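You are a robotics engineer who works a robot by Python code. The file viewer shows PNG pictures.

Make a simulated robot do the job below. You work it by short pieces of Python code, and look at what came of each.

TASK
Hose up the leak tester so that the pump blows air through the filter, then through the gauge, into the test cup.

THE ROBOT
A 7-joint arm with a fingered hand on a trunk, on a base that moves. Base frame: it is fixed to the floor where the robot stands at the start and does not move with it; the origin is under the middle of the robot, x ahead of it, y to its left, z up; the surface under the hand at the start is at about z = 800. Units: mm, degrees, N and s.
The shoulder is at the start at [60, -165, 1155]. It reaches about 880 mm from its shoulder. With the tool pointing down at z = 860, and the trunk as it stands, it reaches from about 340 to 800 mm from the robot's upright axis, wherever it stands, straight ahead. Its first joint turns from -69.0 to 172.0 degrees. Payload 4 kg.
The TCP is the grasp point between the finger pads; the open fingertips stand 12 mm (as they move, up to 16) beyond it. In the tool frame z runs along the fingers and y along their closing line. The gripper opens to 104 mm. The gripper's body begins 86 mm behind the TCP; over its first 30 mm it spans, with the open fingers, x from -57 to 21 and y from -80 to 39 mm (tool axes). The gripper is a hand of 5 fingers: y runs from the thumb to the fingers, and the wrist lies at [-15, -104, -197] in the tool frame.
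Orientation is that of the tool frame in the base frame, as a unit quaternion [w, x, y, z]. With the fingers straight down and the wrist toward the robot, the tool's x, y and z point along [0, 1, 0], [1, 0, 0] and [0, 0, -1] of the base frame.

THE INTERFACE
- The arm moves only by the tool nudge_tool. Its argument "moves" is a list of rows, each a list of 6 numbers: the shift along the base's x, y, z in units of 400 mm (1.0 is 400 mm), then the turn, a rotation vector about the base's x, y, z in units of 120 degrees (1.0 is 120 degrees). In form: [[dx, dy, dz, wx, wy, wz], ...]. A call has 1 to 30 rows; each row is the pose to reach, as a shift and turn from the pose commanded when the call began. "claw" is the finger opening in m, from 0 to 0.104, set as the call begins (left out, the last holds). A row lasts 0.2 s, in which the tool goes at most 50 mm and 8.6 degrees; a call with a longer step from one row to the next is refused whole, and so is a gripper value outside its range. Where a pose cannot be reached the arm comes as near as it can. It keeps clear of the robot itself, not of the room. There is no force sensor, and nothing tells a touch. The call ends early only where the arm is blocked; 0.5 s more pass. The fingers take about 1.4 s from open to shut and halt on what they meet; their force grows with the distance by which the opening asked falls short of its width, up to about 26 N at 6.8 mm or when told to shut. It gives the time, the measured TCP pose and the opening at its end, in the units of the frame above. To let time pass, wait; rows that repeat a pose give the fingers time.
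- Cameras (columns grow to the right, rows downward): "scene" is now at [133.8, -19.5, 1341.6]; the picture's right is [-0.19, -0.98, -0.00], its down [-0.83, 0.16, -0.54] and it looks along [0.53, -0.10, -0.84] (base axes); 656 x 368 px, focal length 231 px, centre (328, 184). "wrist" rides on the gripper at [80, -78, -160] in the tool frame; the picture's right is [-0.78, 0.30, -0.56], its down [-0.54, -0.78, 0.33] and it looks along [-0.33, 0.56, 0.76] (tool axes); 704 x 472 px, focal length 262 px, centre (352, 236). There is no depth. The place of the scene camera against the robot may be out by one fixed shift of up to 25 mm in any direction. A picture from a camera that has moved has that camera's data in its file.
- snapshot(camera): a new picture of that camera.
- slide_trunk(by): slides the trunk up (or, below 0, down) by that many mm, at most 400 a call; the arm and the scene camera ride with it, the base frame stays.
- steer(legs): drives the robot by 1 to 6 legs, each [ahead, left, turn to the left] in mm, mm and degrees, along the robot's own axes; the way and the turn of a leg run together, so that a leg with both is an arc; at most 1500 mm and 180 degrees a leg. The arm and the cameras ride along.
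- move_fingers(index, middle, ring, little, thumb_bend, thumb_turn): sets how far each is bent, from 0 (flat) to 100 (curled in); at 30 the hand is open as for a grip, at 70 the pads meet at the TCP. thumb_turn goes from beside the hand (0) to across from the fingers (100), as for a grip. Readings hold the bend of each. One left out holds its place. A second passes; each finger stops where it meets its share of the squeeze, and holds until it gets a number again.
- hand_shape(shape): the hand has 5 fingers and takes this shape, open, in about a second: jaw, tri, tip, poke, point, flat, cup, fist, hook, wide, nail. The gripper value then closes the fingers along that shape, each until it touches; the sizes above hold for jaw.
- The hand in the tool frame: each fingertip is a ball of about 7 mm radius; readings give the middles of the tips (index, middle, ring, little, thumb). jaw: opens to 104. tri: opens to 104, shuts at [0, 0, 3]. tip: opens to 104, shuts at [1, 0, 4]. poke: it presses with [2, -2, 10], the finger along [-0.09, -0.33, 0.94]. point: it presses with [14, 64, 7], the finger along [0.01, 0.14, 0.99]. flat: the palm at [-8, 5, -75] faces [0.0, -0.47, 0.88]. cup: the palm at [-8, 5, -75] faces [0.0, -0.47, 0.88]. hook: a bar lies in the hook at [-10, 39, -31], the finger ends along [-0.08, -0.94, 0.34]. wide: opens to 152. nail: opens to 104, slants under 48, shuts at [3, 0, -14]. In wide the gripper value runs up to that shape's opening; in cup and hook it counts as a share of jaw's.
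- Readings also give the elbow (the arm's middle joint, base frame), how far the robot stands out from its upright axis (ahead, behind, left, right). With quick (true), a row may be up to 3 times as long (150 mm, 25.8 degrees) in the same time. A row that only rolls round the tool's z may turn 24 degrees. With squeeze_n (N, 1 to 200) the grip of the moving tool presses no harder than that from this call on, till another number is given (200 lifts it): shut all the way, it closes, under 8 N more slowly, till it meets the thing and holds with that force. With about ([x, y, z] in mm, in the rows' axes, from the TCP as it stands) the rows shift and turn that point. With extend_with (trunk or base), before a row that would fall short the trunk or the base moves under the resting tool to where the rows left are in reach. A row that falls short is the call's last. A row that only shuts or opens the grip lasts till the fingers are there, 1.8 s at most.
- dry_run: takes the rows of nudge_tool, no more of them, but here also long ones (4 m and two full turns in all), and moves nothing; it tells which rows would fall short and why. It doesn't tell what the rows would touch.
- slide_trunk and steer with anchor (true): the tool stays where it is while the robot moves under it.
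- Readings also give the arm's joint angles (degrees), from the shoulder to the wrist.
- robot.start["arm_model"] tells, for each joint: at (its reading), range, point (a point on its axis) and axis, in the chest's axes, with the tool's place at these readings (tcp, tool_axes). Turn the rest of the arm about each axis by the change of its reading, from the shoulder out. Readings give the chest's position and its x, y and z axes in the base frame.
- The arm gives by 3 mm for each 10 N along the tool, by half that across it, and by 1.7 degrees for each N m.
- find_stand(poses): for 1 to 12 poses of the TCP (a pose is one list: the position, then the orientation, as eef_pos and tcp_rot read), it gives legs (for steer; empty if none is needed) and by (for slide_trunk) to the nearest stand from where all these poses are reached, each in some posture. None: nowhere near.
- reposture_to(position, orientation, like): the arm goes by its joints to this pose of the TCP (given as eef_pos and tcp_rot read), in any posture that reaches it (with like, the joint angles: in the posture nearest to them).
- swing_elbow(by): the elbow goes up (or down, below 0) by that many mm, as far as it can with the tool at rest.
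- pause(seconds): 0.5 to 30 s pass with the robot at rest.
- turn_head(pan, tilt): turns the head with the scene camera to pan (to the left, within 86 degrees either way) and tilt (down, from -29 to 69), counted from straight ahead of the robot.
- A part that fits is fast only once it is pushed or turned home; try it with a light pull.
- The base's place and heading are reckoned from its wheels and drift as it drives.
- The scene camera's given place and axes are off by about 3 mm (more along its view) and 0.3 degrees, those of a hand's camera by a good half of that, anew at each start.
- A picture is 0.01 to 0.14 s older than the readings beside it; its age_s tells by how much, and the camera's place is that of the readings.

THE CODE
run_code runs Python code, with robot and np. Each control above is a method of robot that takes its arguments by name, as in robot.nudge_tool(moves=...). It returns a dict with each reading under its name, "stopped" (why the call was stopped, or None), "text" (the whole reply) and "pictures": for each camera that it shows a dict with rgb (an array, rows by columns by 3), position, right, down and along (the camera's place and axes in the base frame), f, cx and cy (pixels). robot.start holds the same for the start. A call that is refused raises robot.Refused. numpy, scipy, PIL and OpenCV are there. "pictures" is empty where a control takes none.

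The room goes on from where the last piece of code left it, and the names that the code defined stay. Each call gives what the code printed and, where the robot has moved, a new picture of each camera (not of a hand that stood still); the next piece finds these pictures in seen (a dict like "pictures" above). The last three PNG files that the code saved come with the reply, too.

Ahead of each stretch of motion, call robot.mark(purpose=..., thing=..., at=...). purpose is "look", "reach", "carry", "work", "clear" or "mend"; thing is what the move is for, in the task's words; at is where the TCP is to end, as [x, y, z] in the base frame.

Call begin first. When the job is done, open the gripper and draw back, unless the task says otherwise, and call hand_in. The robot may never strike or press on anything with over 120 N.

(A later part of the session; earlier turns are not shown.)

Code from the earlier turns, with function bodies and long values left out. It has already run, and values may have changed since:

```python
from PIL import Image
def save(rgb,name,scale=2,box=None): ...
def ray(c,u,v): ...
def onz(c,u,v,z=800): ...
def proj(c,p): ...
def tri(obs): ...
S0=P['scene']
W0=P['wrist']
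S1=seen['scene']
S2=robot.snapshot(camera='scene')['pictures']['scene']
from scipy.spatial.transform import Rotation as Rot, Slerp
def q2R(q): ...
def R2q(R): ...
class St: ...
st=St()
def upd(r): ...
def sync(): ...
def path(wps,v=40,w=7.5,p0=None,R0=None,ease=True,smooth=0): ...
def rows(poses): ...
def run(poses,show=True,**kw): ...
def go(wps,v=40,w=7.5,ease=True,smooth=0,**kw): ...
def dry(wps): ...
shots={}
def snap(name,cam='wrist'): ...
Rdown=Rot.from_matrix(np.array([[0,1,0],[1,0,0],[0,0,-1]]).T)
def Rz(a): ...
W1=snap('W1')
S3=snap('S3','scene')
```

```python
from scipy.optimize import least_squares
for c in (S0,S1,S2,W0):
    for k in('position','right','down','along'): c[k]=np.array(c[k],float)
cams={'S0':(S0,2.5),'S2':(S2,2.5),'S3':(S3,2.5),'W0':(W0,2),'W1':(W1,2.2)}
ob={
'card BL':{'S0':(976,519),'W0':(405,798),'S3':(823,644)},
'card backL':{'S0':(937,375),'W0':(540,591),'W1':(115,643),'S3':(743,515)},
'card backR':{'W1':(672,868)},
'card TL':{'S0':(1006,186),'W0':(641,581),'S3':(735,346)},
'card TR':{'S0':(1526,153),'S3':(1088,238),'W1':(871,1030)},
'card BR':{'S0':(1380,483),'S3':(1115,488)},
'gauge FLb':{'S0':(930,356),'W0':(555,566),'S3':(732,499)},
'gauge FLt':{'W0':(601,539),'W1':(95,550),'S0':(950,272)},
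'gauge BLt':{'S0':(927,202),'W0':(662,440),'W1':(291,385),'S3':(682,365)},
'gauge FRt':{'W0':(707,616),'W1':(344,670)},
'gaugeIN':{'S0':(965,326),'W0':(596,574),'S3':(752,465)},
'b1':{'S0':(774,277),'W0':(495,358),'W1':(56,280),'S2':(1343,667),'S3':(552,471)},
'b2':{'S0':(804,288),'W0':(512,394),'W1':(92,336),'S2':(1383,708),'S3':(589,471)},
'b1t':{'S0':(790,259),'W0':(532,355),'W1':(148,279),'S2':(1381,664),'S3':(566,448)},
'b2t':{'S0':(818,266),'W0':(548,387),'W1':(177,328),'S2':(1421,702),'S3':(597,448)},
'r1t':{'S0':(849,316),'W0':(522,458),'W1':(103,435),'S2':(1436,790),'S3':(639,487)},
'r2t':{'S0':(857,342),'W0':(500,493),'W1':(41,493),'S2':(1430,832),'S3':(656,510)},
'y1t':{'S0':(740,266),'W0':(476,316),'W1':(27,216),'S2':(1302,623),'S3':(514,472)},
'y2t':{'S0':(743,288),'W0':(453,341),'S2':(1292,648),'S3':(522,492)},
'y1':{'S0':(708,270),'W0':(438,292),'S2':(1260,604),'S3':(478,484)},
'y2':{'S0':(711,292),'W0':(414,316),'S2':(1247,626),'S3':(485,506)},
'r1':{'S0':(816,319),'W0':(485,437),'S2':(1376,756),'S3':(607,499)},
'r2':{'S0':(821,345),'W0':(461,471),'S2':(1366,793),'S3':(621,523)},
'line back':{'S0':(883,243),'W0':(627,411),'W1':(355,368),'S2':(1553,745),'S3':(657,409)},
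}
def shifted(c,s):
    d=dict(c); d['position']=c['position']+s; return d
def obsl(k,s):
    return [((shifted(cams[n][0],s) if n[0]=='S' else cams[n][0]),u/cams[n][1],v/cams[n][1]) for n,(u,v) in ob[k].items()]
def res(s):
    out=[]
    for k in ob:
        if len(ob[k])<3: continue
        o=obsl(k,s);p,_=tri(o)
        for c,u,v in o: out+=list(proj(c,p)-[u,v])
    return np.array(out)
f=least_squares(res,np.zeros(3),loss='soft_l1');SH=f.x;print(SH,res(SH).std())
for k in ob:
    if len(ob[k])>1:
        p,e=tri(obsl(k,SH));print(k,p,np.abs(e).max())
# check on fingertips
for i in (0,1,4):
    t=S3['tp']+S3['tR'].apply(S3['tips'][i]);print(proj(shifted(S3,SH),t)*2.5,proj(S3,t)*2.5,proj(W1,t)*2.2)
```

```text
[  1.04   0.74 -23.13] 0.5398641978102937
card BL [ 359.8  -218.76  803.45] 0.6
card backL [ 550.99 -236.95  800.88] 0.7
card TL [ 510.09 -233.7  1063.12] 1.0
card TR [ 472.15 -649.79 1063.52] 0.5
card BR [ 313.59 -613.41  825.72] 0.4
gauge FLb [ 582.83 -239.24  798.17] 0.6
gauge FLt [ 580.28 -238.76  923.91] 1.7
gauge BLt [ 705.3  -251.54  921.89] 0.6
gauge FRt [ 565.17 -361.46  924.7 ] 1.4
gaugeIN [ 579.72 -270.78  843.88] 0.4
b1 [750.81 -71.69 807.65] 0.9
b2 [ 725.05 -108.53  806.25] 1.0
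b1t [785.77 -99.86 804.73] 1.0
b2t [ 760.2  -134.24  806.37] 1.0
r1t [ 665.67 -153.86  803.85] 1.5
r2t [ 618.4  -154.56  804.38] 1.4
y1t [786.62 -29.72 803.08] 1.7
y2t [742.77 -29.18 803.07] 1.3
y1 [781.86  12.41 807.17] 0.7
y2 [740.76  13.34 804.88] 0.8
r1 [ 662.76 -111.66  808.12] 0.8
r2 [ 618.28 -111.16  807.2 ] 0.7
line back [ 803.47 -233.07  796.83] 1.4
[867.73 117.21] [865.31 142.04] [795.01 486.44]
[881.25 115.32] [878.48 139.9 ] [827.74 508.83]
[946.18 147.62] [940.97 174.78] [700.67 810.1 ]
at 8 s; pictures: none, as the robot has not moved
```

```python
def S(c): return shifted(c,SH)
TL=np.array([510.1,-233.7,1063.1]);TR=np.array([472.2,-649.8,1063.5])
lat=(TL-TR)/np.linalg.norm(TL-TR); lat[2]=0; nrm=np.cross(lat,[0,0,1]); print(lat,nrm,np.degrees(np.arctan2(nrm[1],nrm[0])))
up=np.array([0,0,1.])
e=0.5*nrm+0.866*up
def Rfrom(x=None,y=None,z=None):
    n=lambda a:np.array(a,float)/np.linalg.norm(a)
    if y is None: z=n(z);x=n(x-z*(np.dot(x,z)));y=np.cross(z,x)
    elif x is None: z=n(z);y=n(y-z*(np.dot(y,z)));x=np.cross(y,z)
    else: x=n(x);y=n(y-x*np.dot(x,y));z=np.cross(x,y)
    return Rot.from_matrix(np.array([x,y,z]).T)
Rc=Rfrom(x=lat,z=-e)
mid=(TL+TR)/2
pre=mid+35*e
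dry([(pre,Rc),(mid-25*e,Rc)])
```

```text
[0.09 1.   0.  ] [ 1.   -0.09  0.  ] -5.204361003758937
every row is in reach
fingertips at the last pose, as now bent (base frame): [[527.0, -438.0, 1011.0], [526.0, -455.0, 1010.0], [527.0, -472.0, 1013.0], [533.0, -488.0, 1031.0], [426.0, -435.0, 1070.0]]
at 8 s; pictures: scene, wrist
```

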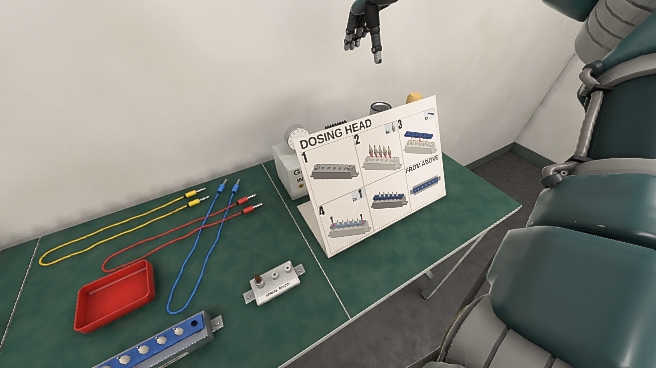

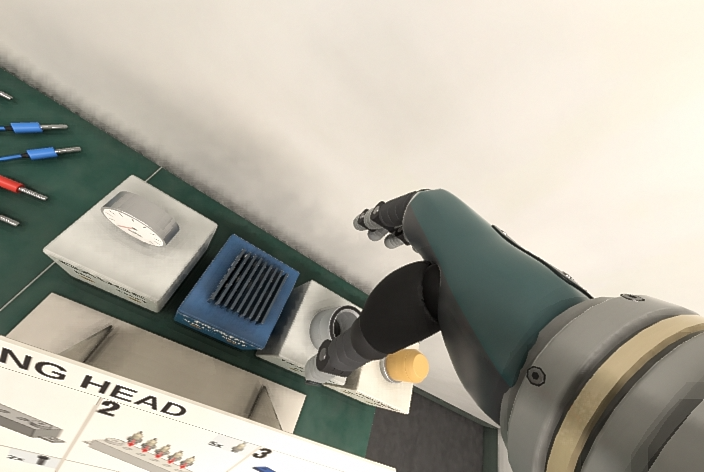

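```python
robot.mark(purpose="reach",thing="card in front of the leak tester",at=list(map(float,mid-25*e)))
r=go([(pre,Rc)],claw=0.06)
W2=snap('W2');S4=snap('S4','scene')
from PIL import ImageDraw
def show(c,name,scale=2,box=None,pts=(),lines=()):
    im=Image.fromarray(np.asarray(c['rgb']).astype('uint8'))
    x0,y0=(box[0],box[1]) if box else (0,0)
    if box: im=im.crop(box)
    im=im.resize((int(im.width*scale),int(im.height*scale)),Image.BICUBIC)
    d=ImageDraw.Draw(im)
    T=lambda p:tuple((proj(c,p)-[x0,y0])*scale)
    for p in pts:
        u,v=T(p); d.ellipse([u-3,v-3,u+3,v+3],outline=(255,0,255))
    for a,b in lines: d.line([T(a),T(b)],fill=(255,0,255))
    im.save(name)
show(W2,'w.png',2,pts=[TL,TR,mid],lines=[(TL,TR)])
show(S(S4),'s.png',4,(250,20,500,270),pts=[TL,TR,mid]+[st.mp+st.mR.apply(t) for t in st.r['fingertips']])
```

```text
t 10.0 pos [ 507.  -443.2 1093.9] err [-1.58  0.14  0.29] rot err [-0.3   0.03  0.33] gap 59.1 stopped None q [-34.3, 126.0, 27.8, 71.3, 120.2, -81.7, 4.9] elbow [190.4, -434.0, 1315.5]
at 10 s; pictures: scene, wrist, w.png, s.png
```

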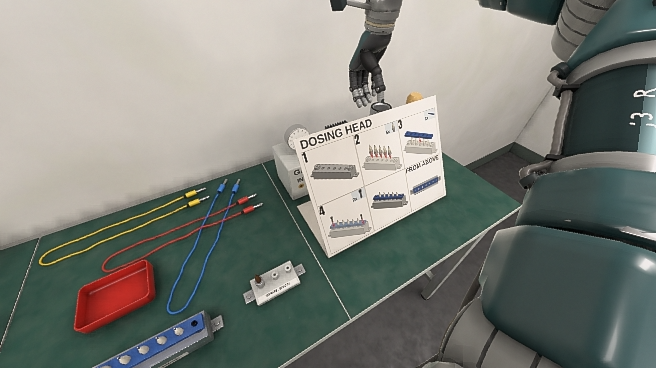

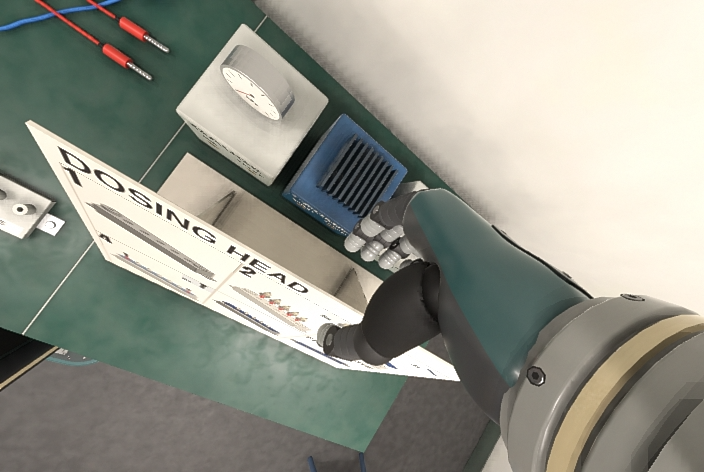

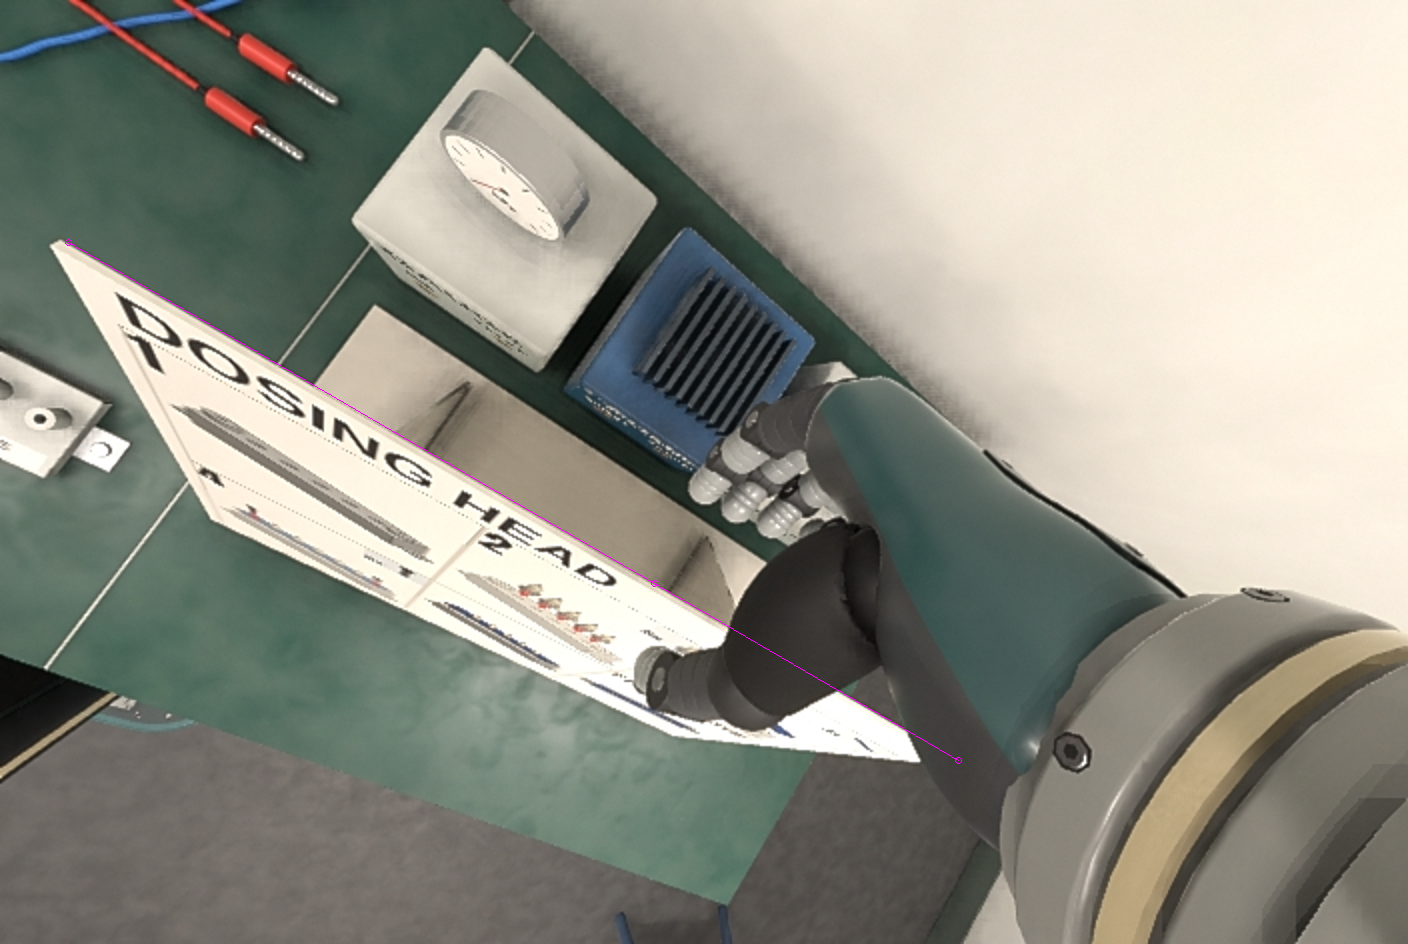

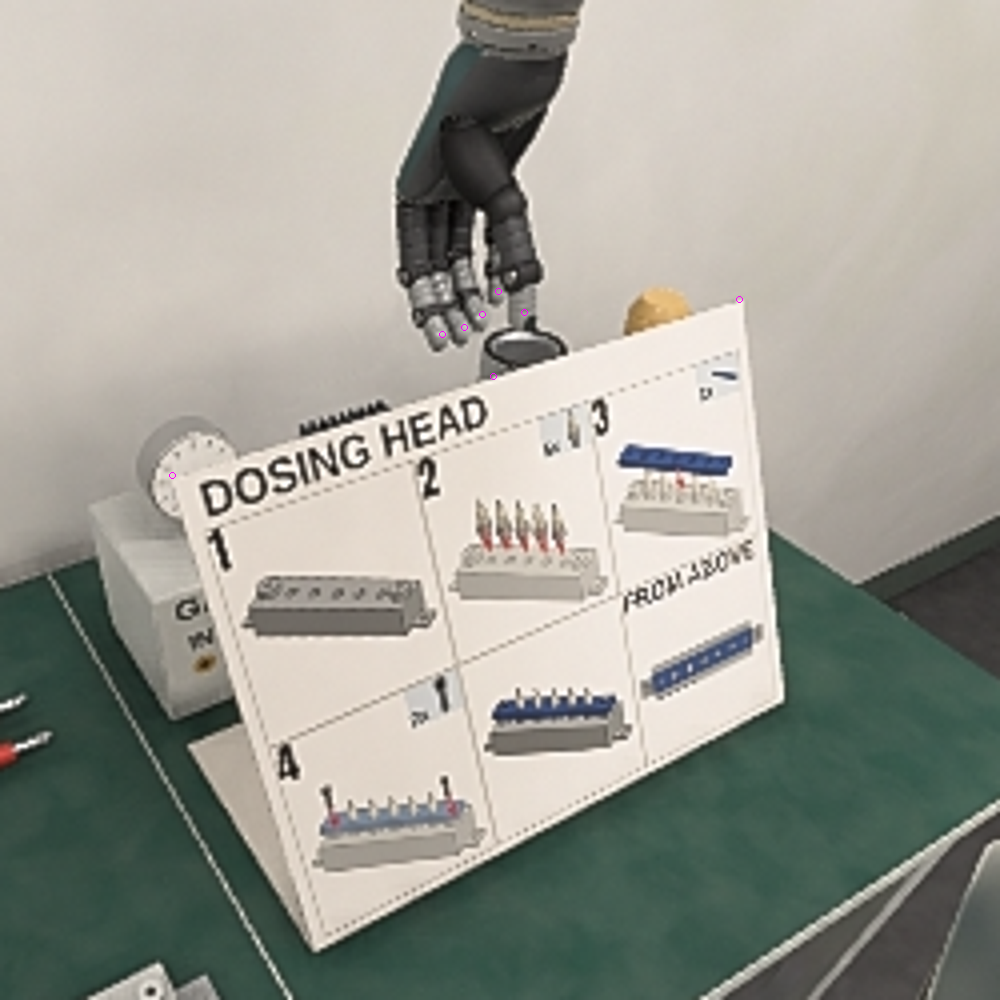

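```python
p,er=tri([(W0,641/2,581/2),(W2,51/2,245/2),(S(S3),735/2.5,346/2.5),(S(S0),1006/2.5,186/2.5)]);print(p,er)
print(tri([(W0,405/2,798/2),(W2,211/2,519/2),(S(S3),823/2.5,644/2.5)]))
print(tri([(W2,677/2,736/2),(S(S3),1115/2.5,488/2.5)]))
g=mid-25*e-2*Rc.apply([0,1,0])
r=go([(g,Rc)],v=30)
r=run([(st.p,st.R)],claw=0.0,squeeze_n=10)
print(r['fingertips'],r['bend'])
S5=snap('S5','scene');W3=snap('W3')
robot.mark(purpose="carry",thing="card in front of the leak tester",at=list(map(float,g+8*e)))
r=go([(g+8*e,Rc)],v=4,ease=False)
print(r['fingertips'],r['bend'])
S6=snap('S6','scene');W4=snap('W4')
def side(cs,name,scale,box):
    ims=[Image.fromarray(np.asarray(c['rgb']).astype('uint8')).crop(box) for c in cs]
    w,h=ims[0].size
    o=Image.new('RGB',(w*len(ims),h))
    for i,im in enumerate(ims): o.paste(im,(i*w,0))
    o.resize((int(o.width*scale),int(o.height*scale)),Image.BICUBIC).save(name)
side([S5,S6],'s.png',4,(270,40,470,270))
side([W3,W4],'w.png',1.5,(0,0,500,472))
```

```text
[ 508.05 -232.53 1065.07] [array([-0.3,  0.8]), array([ 1.3, -0.6]), array([-1. ,  0.4]), array([ 1.1, -0.4])]
(array([ 358.72, -218.15,  806.01]), [array([-0.5,  1. ]), array([0.8, 0.1]), array([-0.6, -0.2])])
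(array([ 320.23, -638.29,  803.13]), [array([-0.1, -0.2]), array([ 0.1, -0.1])])
t 11.2 pos [ 476.9 -438.9 1044.8] err [-0.08  1.56  2.15] rot err [-0.26 -0.05  0.16] gap 59.5 stopped None q [-29.9, 118.9, 23.5, 83.1, 114.2, -77.0, 10.2] elbow [158.9, -456.0, 1293.8]
t 14.4 pos [ 476.8 -438.9 1044.5] err [-0.18  1.56  1.85] rot err [-0.02 -0.06  0.43] gap 2.1 stopped None q [-29.9, 118.9, 23.5, 83.1, 114.2, -77.0, 10.0] elbow [158.9, -456.0, 1293.8]
[[4.8, 4.2, 3.7], [-10.6, 4.0, 4.4], [-27.7, 4.4, 0.2], [-42.7, 43.1, -11.8], [-0.3, -9.0, 1.7]] [71.0, 70.0, 71.0, 44.0, 67.0, 100.0]
t 15.3 pos [ 480.7 -439.5 1051.2] err [-0.26  1.32  1.62] rot err [-0.07 -0.06  0.27] gap 1.7 stopped None q [-30.4, 119.8, 24.1, 81.8, 115.0, -77.5, 9.5] elbow [165.8, -458.6, 1295.7]
[[5.0, 5.5, 3.0], [-10.1, 4.0, 5.9], [-27.7, 4.4, 0.2], [-42.7, 43.1, -11.8], [-0.3, -9.0, 1.7]] [71.0, 70.0, 71.0, 44.0, 67.0, 100.0]
at 15 s; pictures: scene, wrist, s.png, w.png
```

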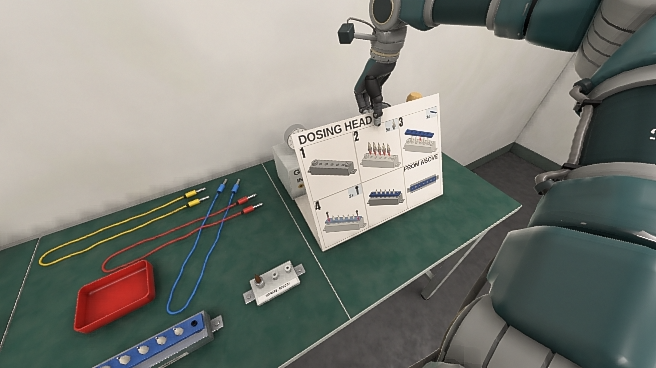

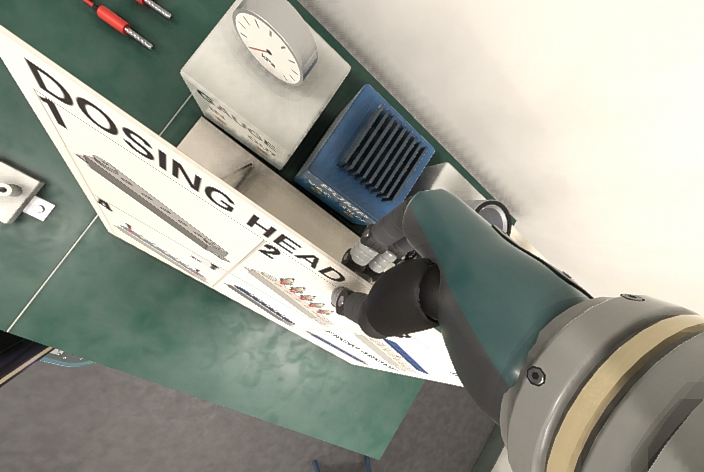

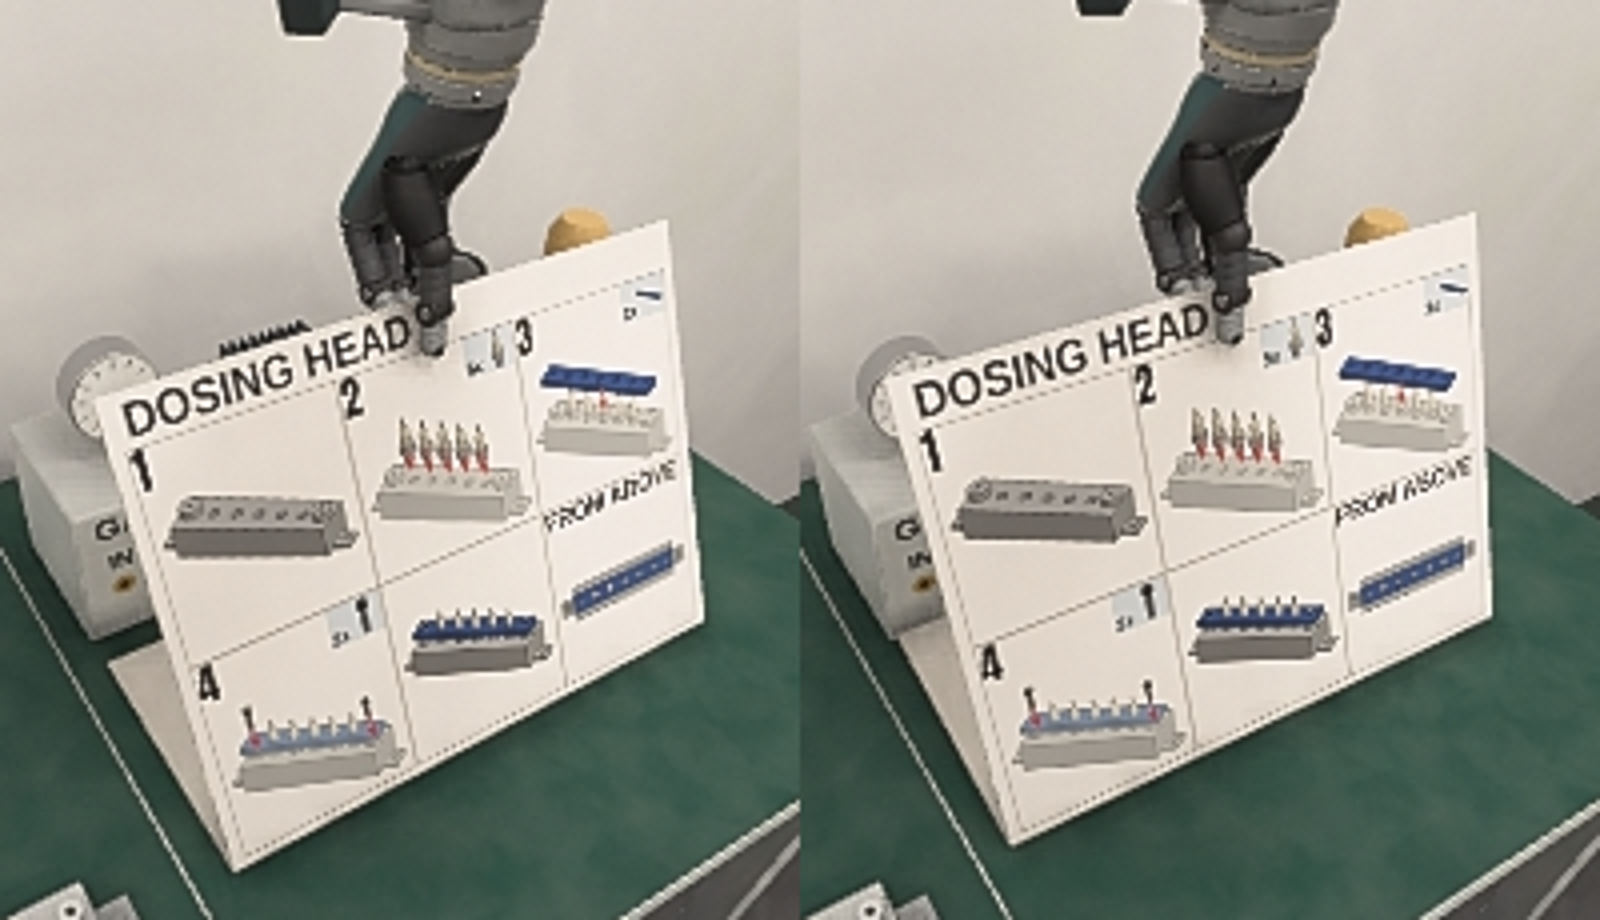

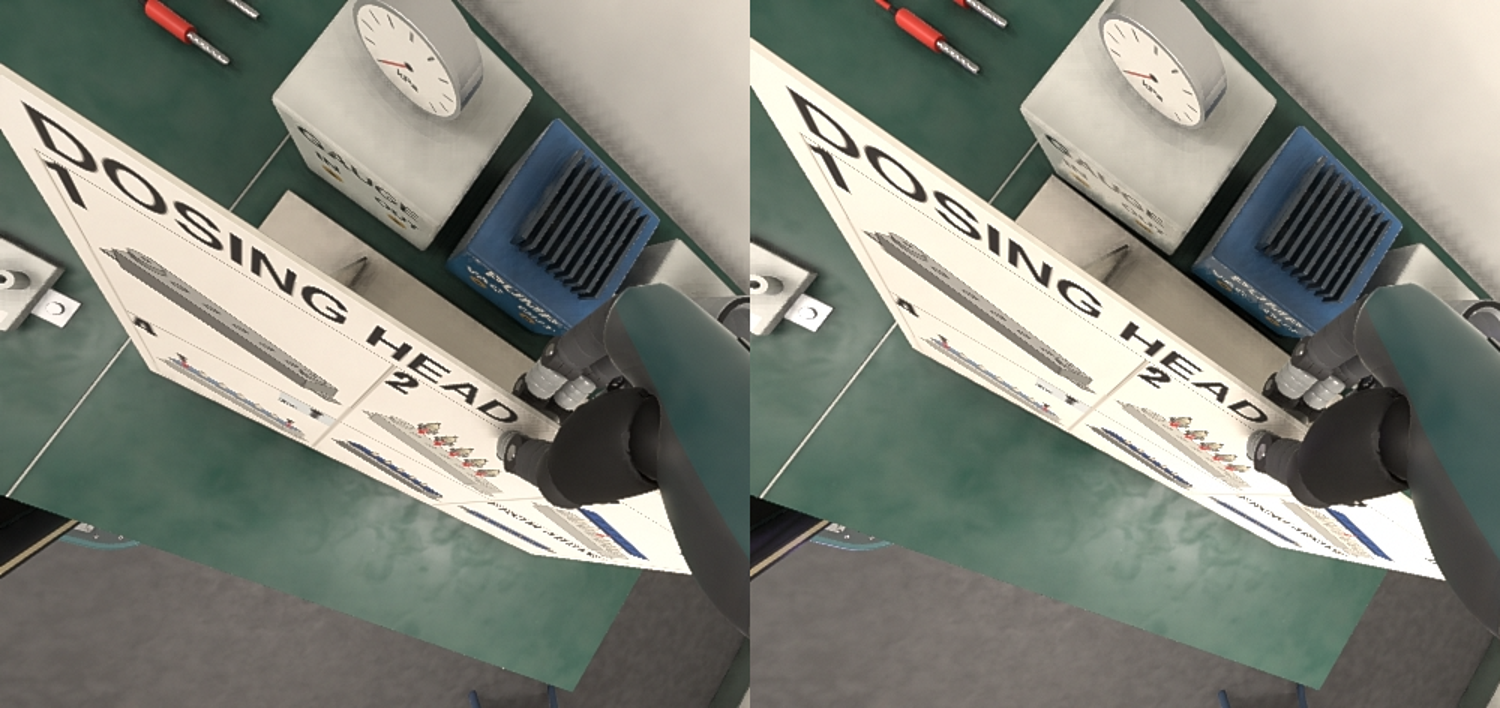

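```python
robot.mark(purpose="look",thing="free place for the card",at=list(map(float,st.p)))
upd(robot.turn_head(pan=84,tilt=25))
S7=snap('S7','scene')
save(S7['rgb'],'s.png',2.5)
import cv2
def topview(c,name,xr,yr,z=800,s=1.0,grid=100):
    xs=np.arange(xr[1],xr[0],-1/s);ys=np.arange(yr[1],yr[0],-1/s)
    X,Y=np.meshgrid(xs,ys,indexing='ij')
    Q=np.stack([X,Y,np.full_like(X,z)],-1)-c['position']
    d=Q@c['along'];d=np.where(d>1,d,np.nan)
    U=c['cx']+c['f']*(Q@c['right'])/d-0.5;V=c['cy']+c['f']*(Q@c['down'])/d-0.5
    o=cv2.remap(np.asarray(c['rgb']).astype('uint8'),np.nan_to_num(U,nan=-9).astype('f4'),np.nan_to_num(V,nan=-9).astype('f4'),cv2.INTER_CUBIC)
    im=Image.fromarray(o);dr=ImageDraw.Draw(im)
    if grid:
        for x in np.arange(np.ceil(xr[0]/grid)*grid,xr[1],grid):
            v=(xr[1]-x)*s;dr.line([(0,v),(8,v)],fill=(255,255,0));dr.text((10,v-5),str(int(x)),fill=(255,255,0))
            for y in np.arange(np.ceil(yr[0]/grid)*grid,yr[1],grid):
                u=(yr[1]-y)*s;dr.ellipse([u-1,v-1,u+1,v+1],fill=(255,255,0))
        for y in np.arange(np.ceil(yr[0]/grid)*grid,yr[1],grid):
            u=(yr[1]-y)*s;dr.line([(u,0),(u,8)],fill=(255,255,0));dr.text((u-10,10),str(int(y)),fill=(255,255,0))
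    if name: im.save(name)
    return im
topview(S(S2),'t.png',(100,1200),(-300,2900),s=0.5,grid=200)
```

```text
at 18 s; pictures: scene, wrist, s.png, t.png
```

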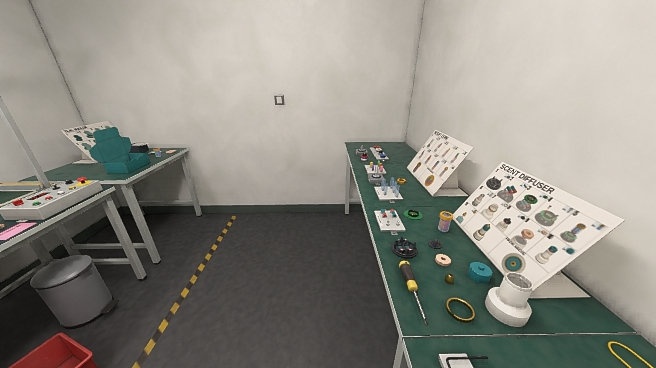

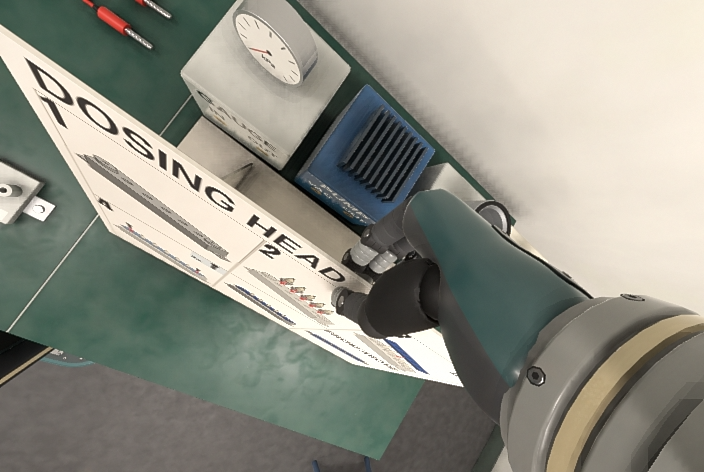

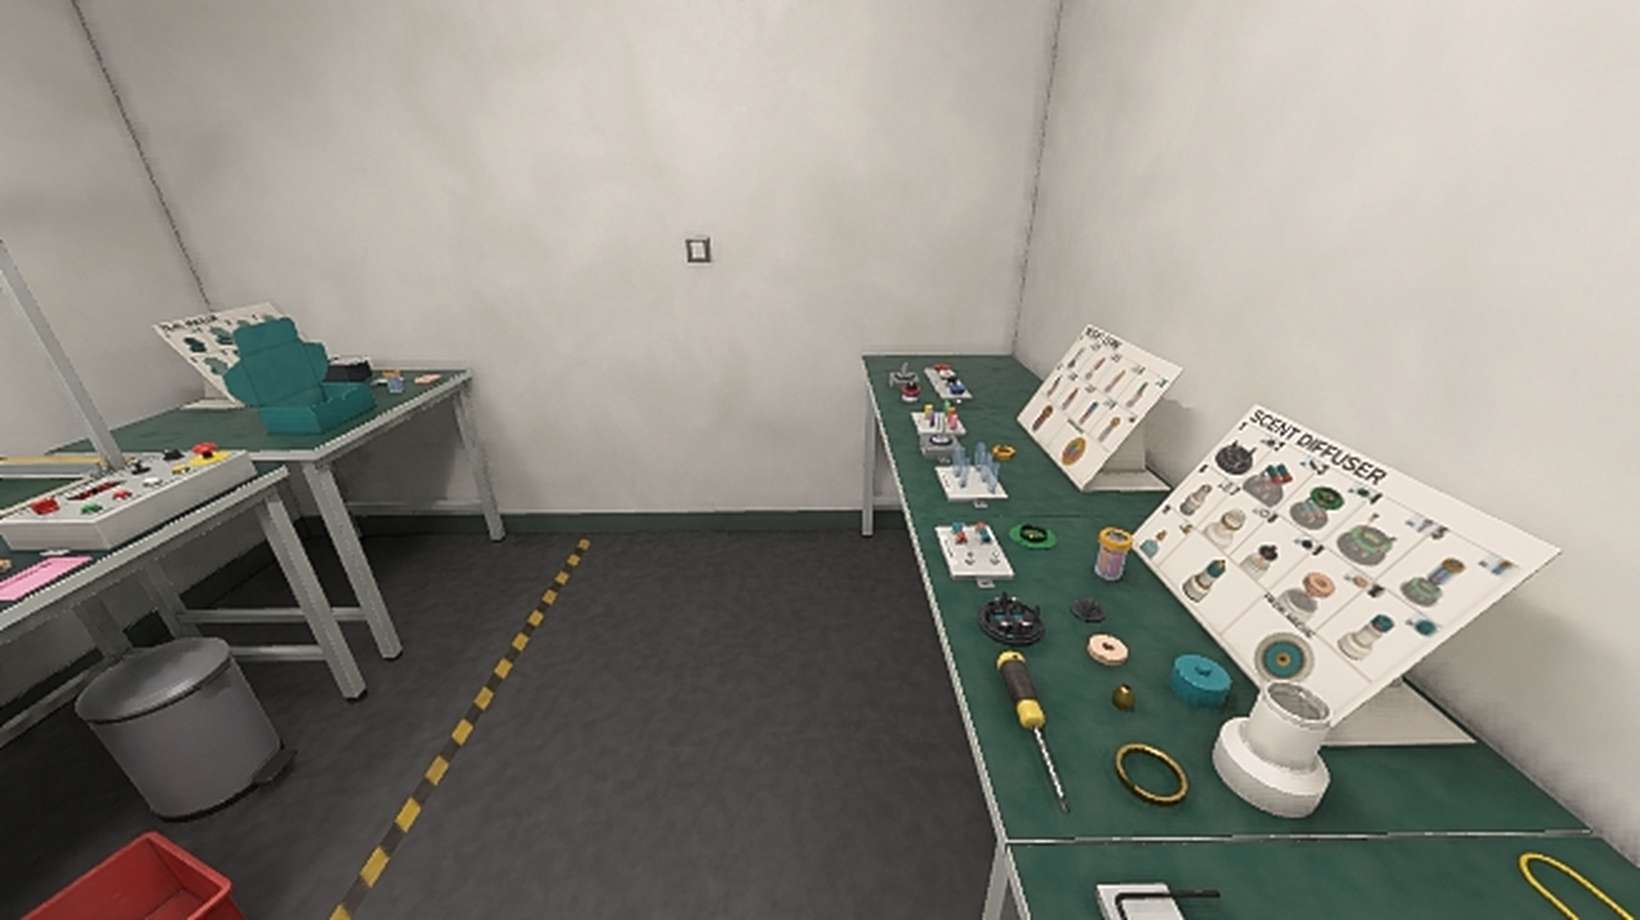

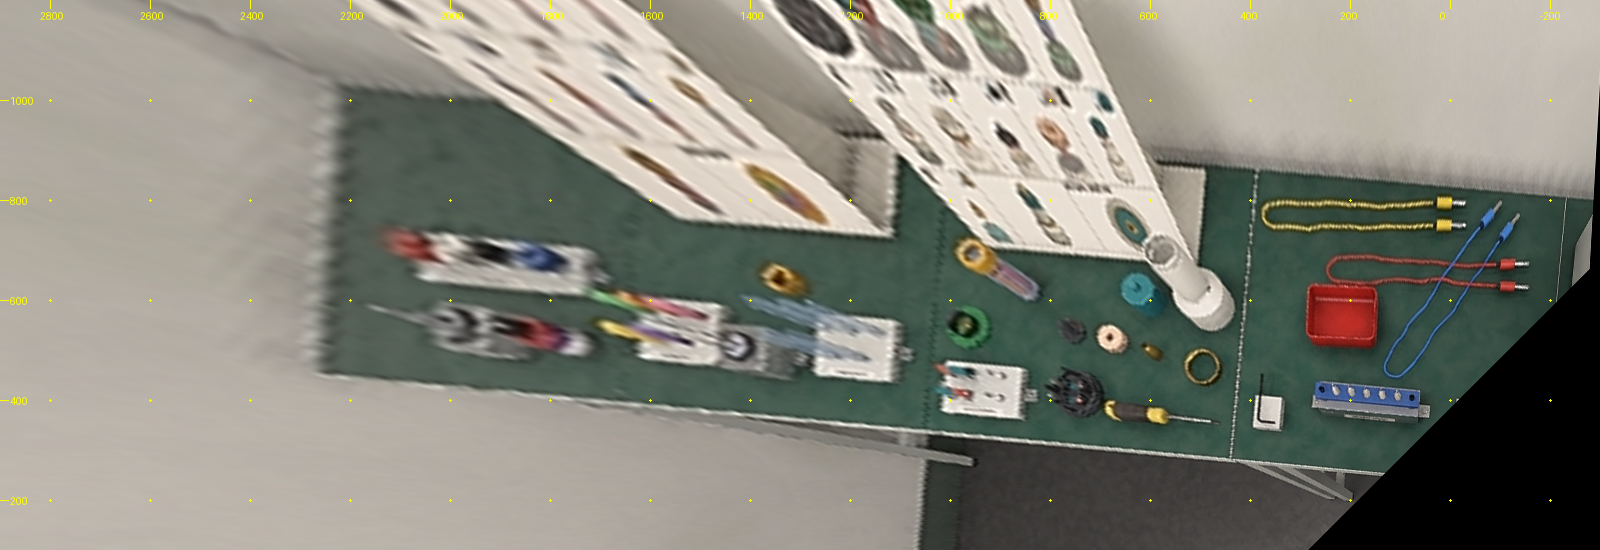

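```python
upd(robot.turn_head(pan=-84,tilt=35))
S8=snap('S8','scene')
save(S8['rgb'],'s.png',2.5)
topview(S(S7),'t.png',(-2200,1200),(0,2600),s=0.4,grid=200)
```

```text
at 21 s; pictures: scene, wrist, s.png, t.png
```

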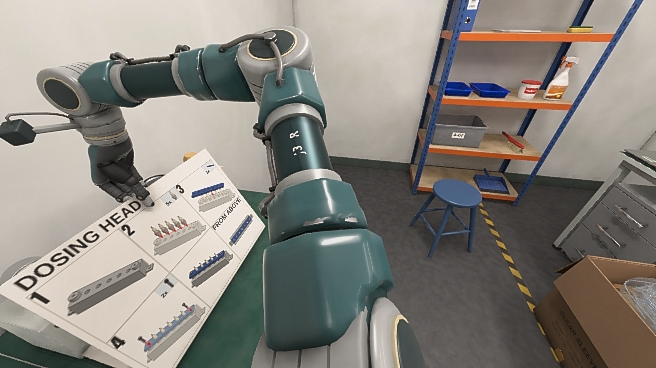

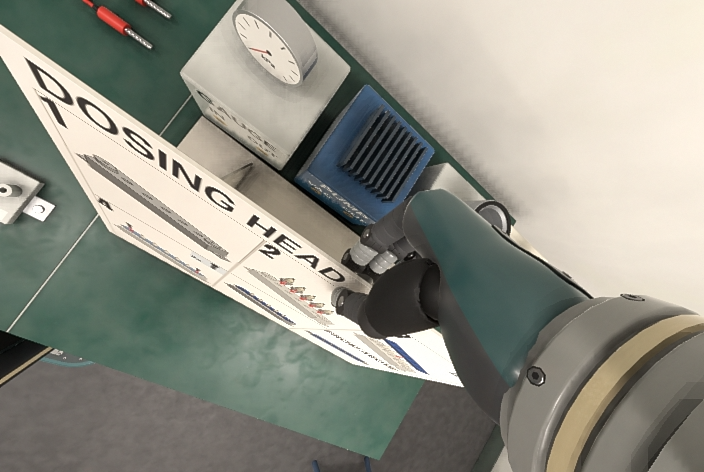

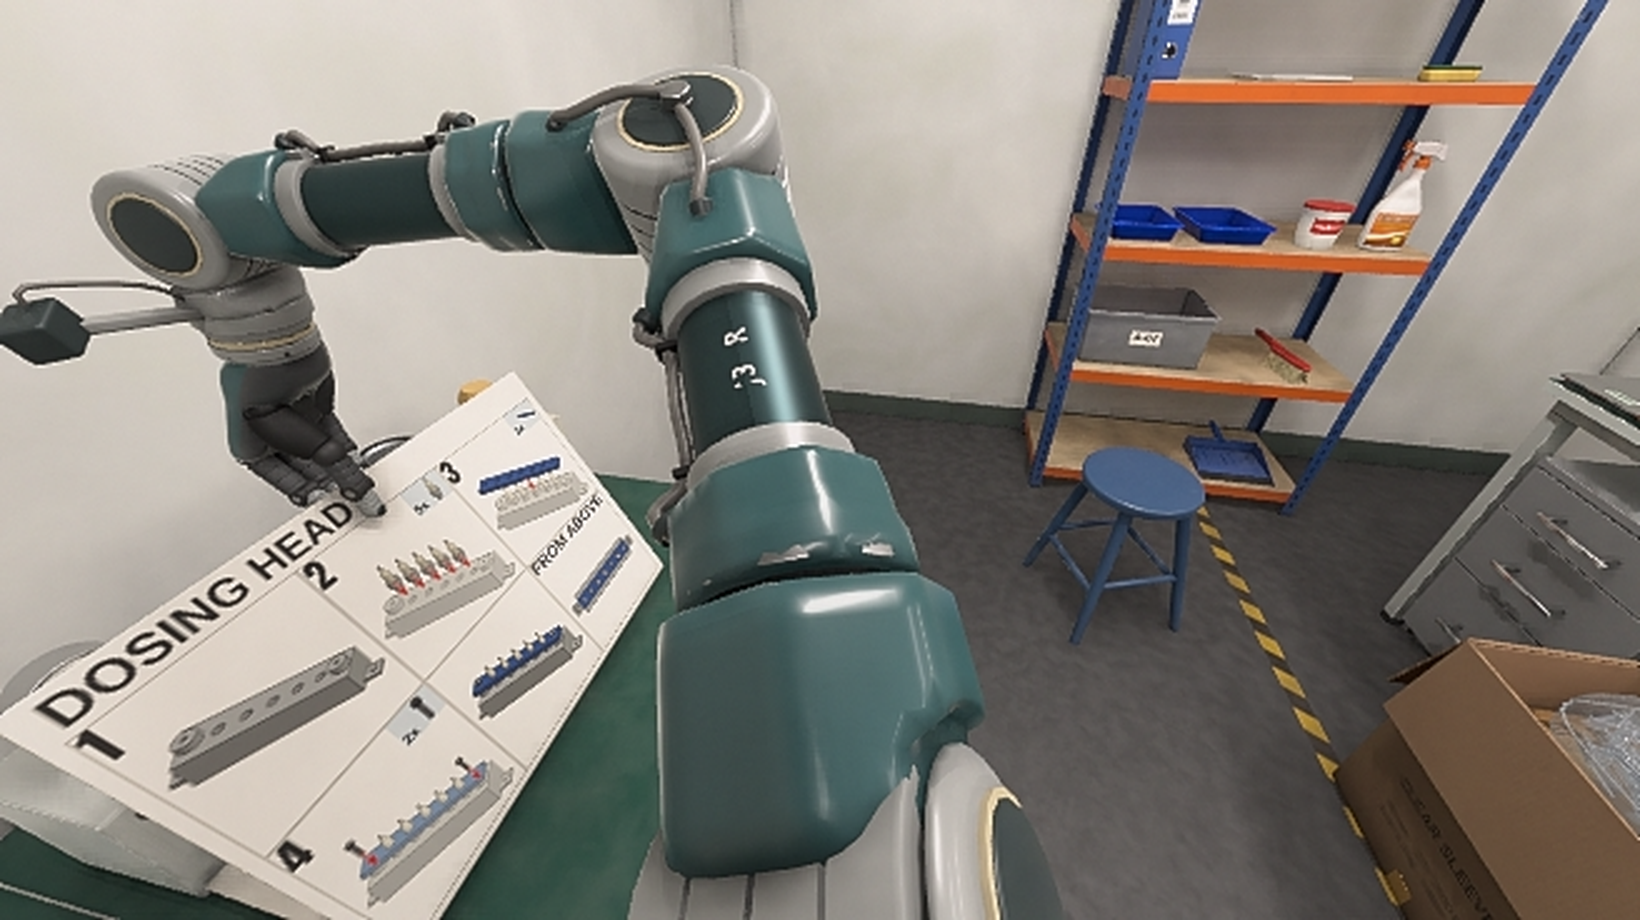

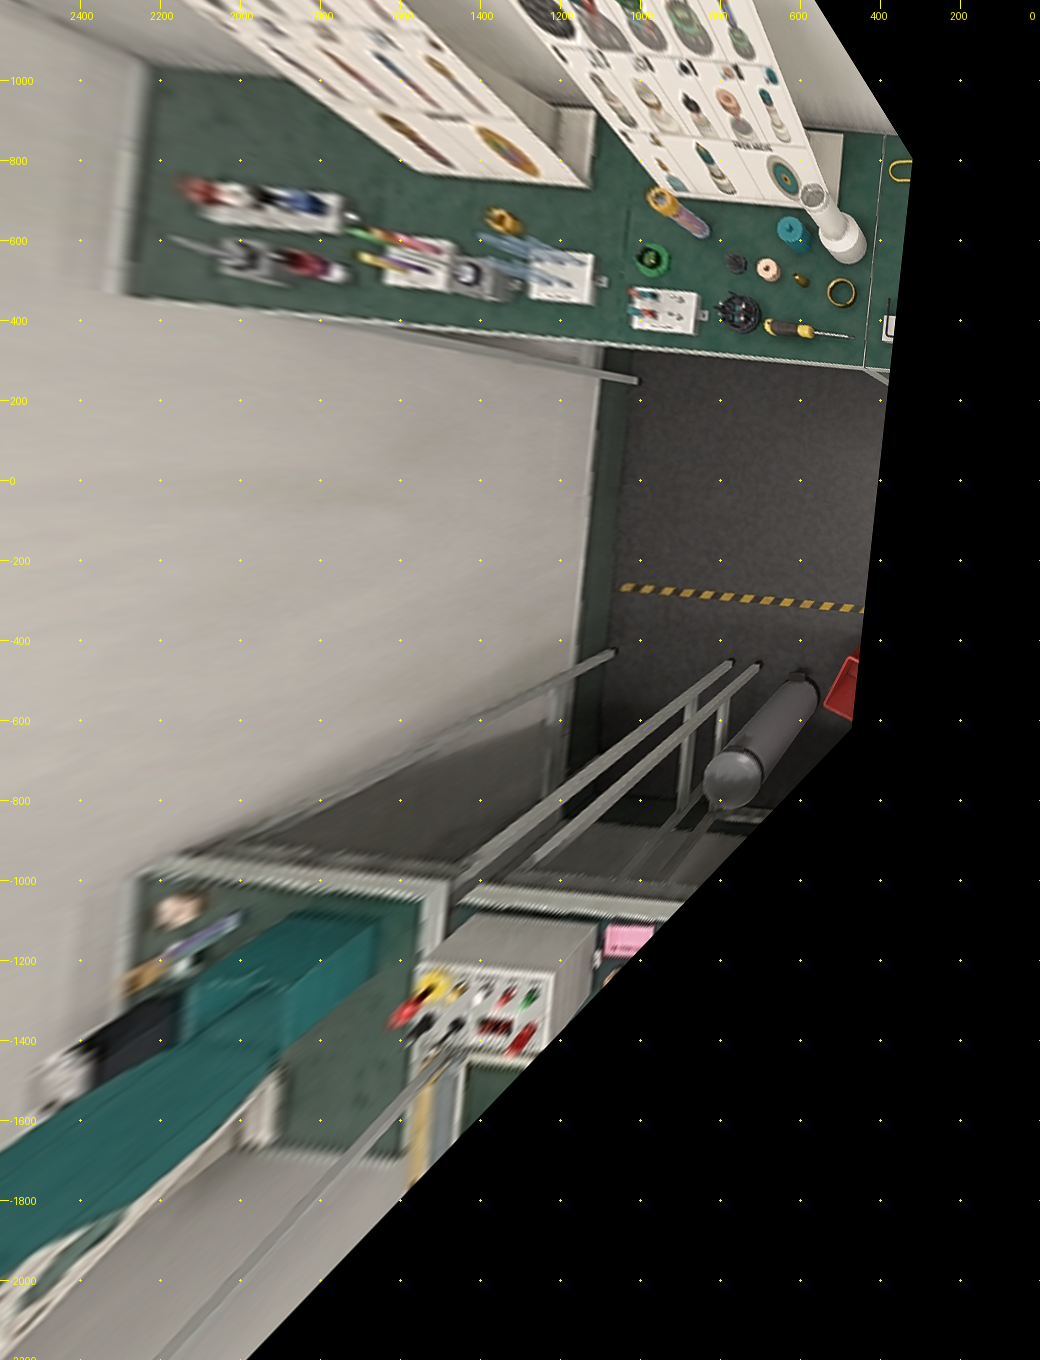

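```python
c=S(S8)
feet=[onz(c,u/2.5,v/2.5,0) for u,v in [(1075,640),(1176,631),(1028,566)]]
print(feet)
cen=(feet[1]+feet[2])/2;print(cen)
for z in (420,450,480):
    print(z,onz(c,1143/2.5,483/2.5,z),onz(c,1084/2.5,472/2.5,z),onz(c,1204/2.5,490/2.5,z))
print('box',onz(c,1337/2.5,775/2.5,0),'shelf',onz(c,1033/2.5,487/2.5,0),onz(c,1287/2.5,514/2.5,0),'desk',onz(c,1388/2.5,620/2.5,0))
# wrist view of the feet
print(onz(W2,622/2,915/2,0),onz(W2,723/2,908/2,0))
# table legs
print('leg',onz(S(S3),1062/2.5,748/2.5,0),onz(S(S0),1158/2.5,718/2.5,0),onz(S(S0),610/2.5,778/2.5,0),onz(S(S0),565/2.5,783/2.5,0))
print('corner',onz(S(S3),1304/2.5,513/2.5),onz(W2,726/2,904/2),onz(S(S3),876/2.5,795/2.5))
topview(c,'t.png',(-1200,600),(-1800,0),z=450,s=0.6)
print(st.r['text'])
```

```text
[array([ -545.31, -1223.25,     0.  ]), array([ -842.3 , -1286.39,     0.  ]), array([ -467.13, -1504.75,     0.  ])]
[ -654.72 -1395.57     0.  ]
420 [ -665.02 -1419.4    420.  ] [ -521.44 -1453.63   420.  ] [ -814.03 -1405.14   420.  ]
450 [ -641.6  -1377.53   450.  ] [ -502.63 -1410.66   450.  ] [ -785.84 -1363.73   450.  ]
480 [ -618.19 -1335.66   480.  ] [ -483.82 -1367.7    480.  ] [ -757.65 -1322.32   480.  ]
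box [-1050.59  -901.48     0.  ] shelf [ -564.5  -1933.94     0.  ] [-1445.92 -1869.78     0.  ] desk [-1477.23 -1394.13     0.  ]
[ -529.58 -1216.46     0.  ] [ -454.58 -1511.13     0.  ]
leg [ 196.33 -745.51    0.  ] [ 196.04 -751.77    0.  ] [297.69 383.22   0.  ] [305.48 471.69   0.  ]
corner [ 166.34 -791.83  800.  ] [ 167.84 -788.74  800.  ] [ 224.44 -179.48  800.  ]
t: 20.6
eef_pos: [481.0, -439.4, 1051.3]
tcp_rot: [-0.19, 0.712, 0.653, -0.175]
finger_gap: 1.7
shape: jaw
bend: [71.0, 71.0, 71.0, 44.0, 67.0, 100.0]
fingertips: [[6.0, 5.1, 3.4], [-10.9, 3.5, 4.4], [-27.4, 3.8, 0.2], [-42.7, 43.1, -11.8], [-0.5, -8.6, 3.5]]
joint angles: [-30.5, 119.8, 24.1, 81.7, 115.1, -77.5, 9.5]
elbow: [162.9, -456.9, 1299.8]
trunk travel left (down, up): [-650.0, 260.0]
robot x, y, heading: [-2.5, 2.4, -0.1]
stands out: [561.0, 240.0, 240.0, 532.0]
chest position: [3.1, -6.0, 1154.0]
chest axes: [[1.0, 0.0, -0.0021], [0.0, 1.0, 0.0042], [0.0021, -0.0042, 1.0]]
head pan, tilt: [-84.0, 35.0]
at 21 s; pictures: t.png
```

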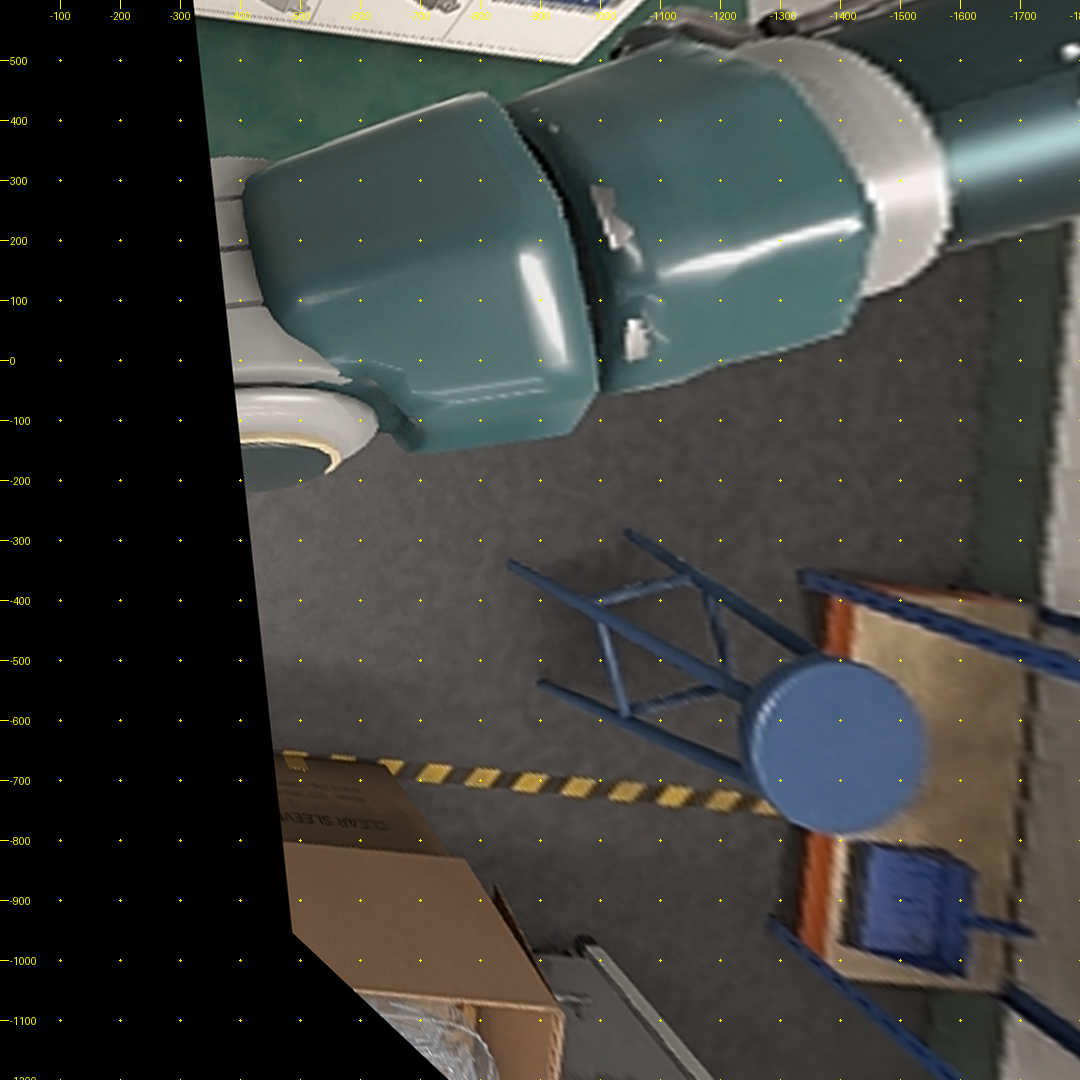

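```python
upd(robot.turn_head(pan=-45,tilt=45))
def about(axis,deg): return Rot.from_rotvec(np.array(axis,float)/np.linalg.norm(axis)*np.radians(deg))
card_g0=g.copy(); card_R0=Rc
p0=st.p.copy()
Rh=about(lat,-19)*Rc
print(Rh.apply([0,0,1]))
wps=[(p0-35*nrm+14*up,about(lat,-9)*Rc),(p0-75*nrm+32*up,Rh),(p0-95*nrm+75*up,Rh)]
dry(wps)
robot.mark(purpose="carry",thing="card in front of the leak tester",at=list(map(float,wps[-1][0])))
r=go(wps,v=15,claw=0.0,squeeze_n=200,smooth=1)
print(r['fingertips'],r['bend'])
S9=snap('S9','scene');W5=snap('W5')
save(S9['rgb'],'s.png',4,(180,30,500,330))
```

```text
[-0.19  0.02 -0.98]
every row is in reach
fingertips at the last pose, as now bent (base frame): [[391.0, -426.0, 1122.0], [388.0, -443.0, 1120.0], [387.0, -459.0, 1125.0], [426.0, -478.0, 1129.0], [377.0, -430.0, 1124.0]]
t 24.5 pos [ 385.9 -431.3 1125. ] err [-0.45  0.9   0.42] rot err [-0.02  0.21 -0.17] gap 0.0 stopped None q [16.9, 83.8, 23.6, 108.6, 86.2, -106.6, 20.6] elbow [87.5, -500.6, 1133.5]
[[7.2, 5.0, 2.8], [-7.1, 2.5, 4.6], [-27.6, 0.1, -1.2], [-43.2, 41.1, -11.9], [1.9, -7.9, 2.2]] [71.0, 71.0, 72.0, 45.0, 69.0, 100.0]
at 24 s; pictures: scene, wrist, s.png
```

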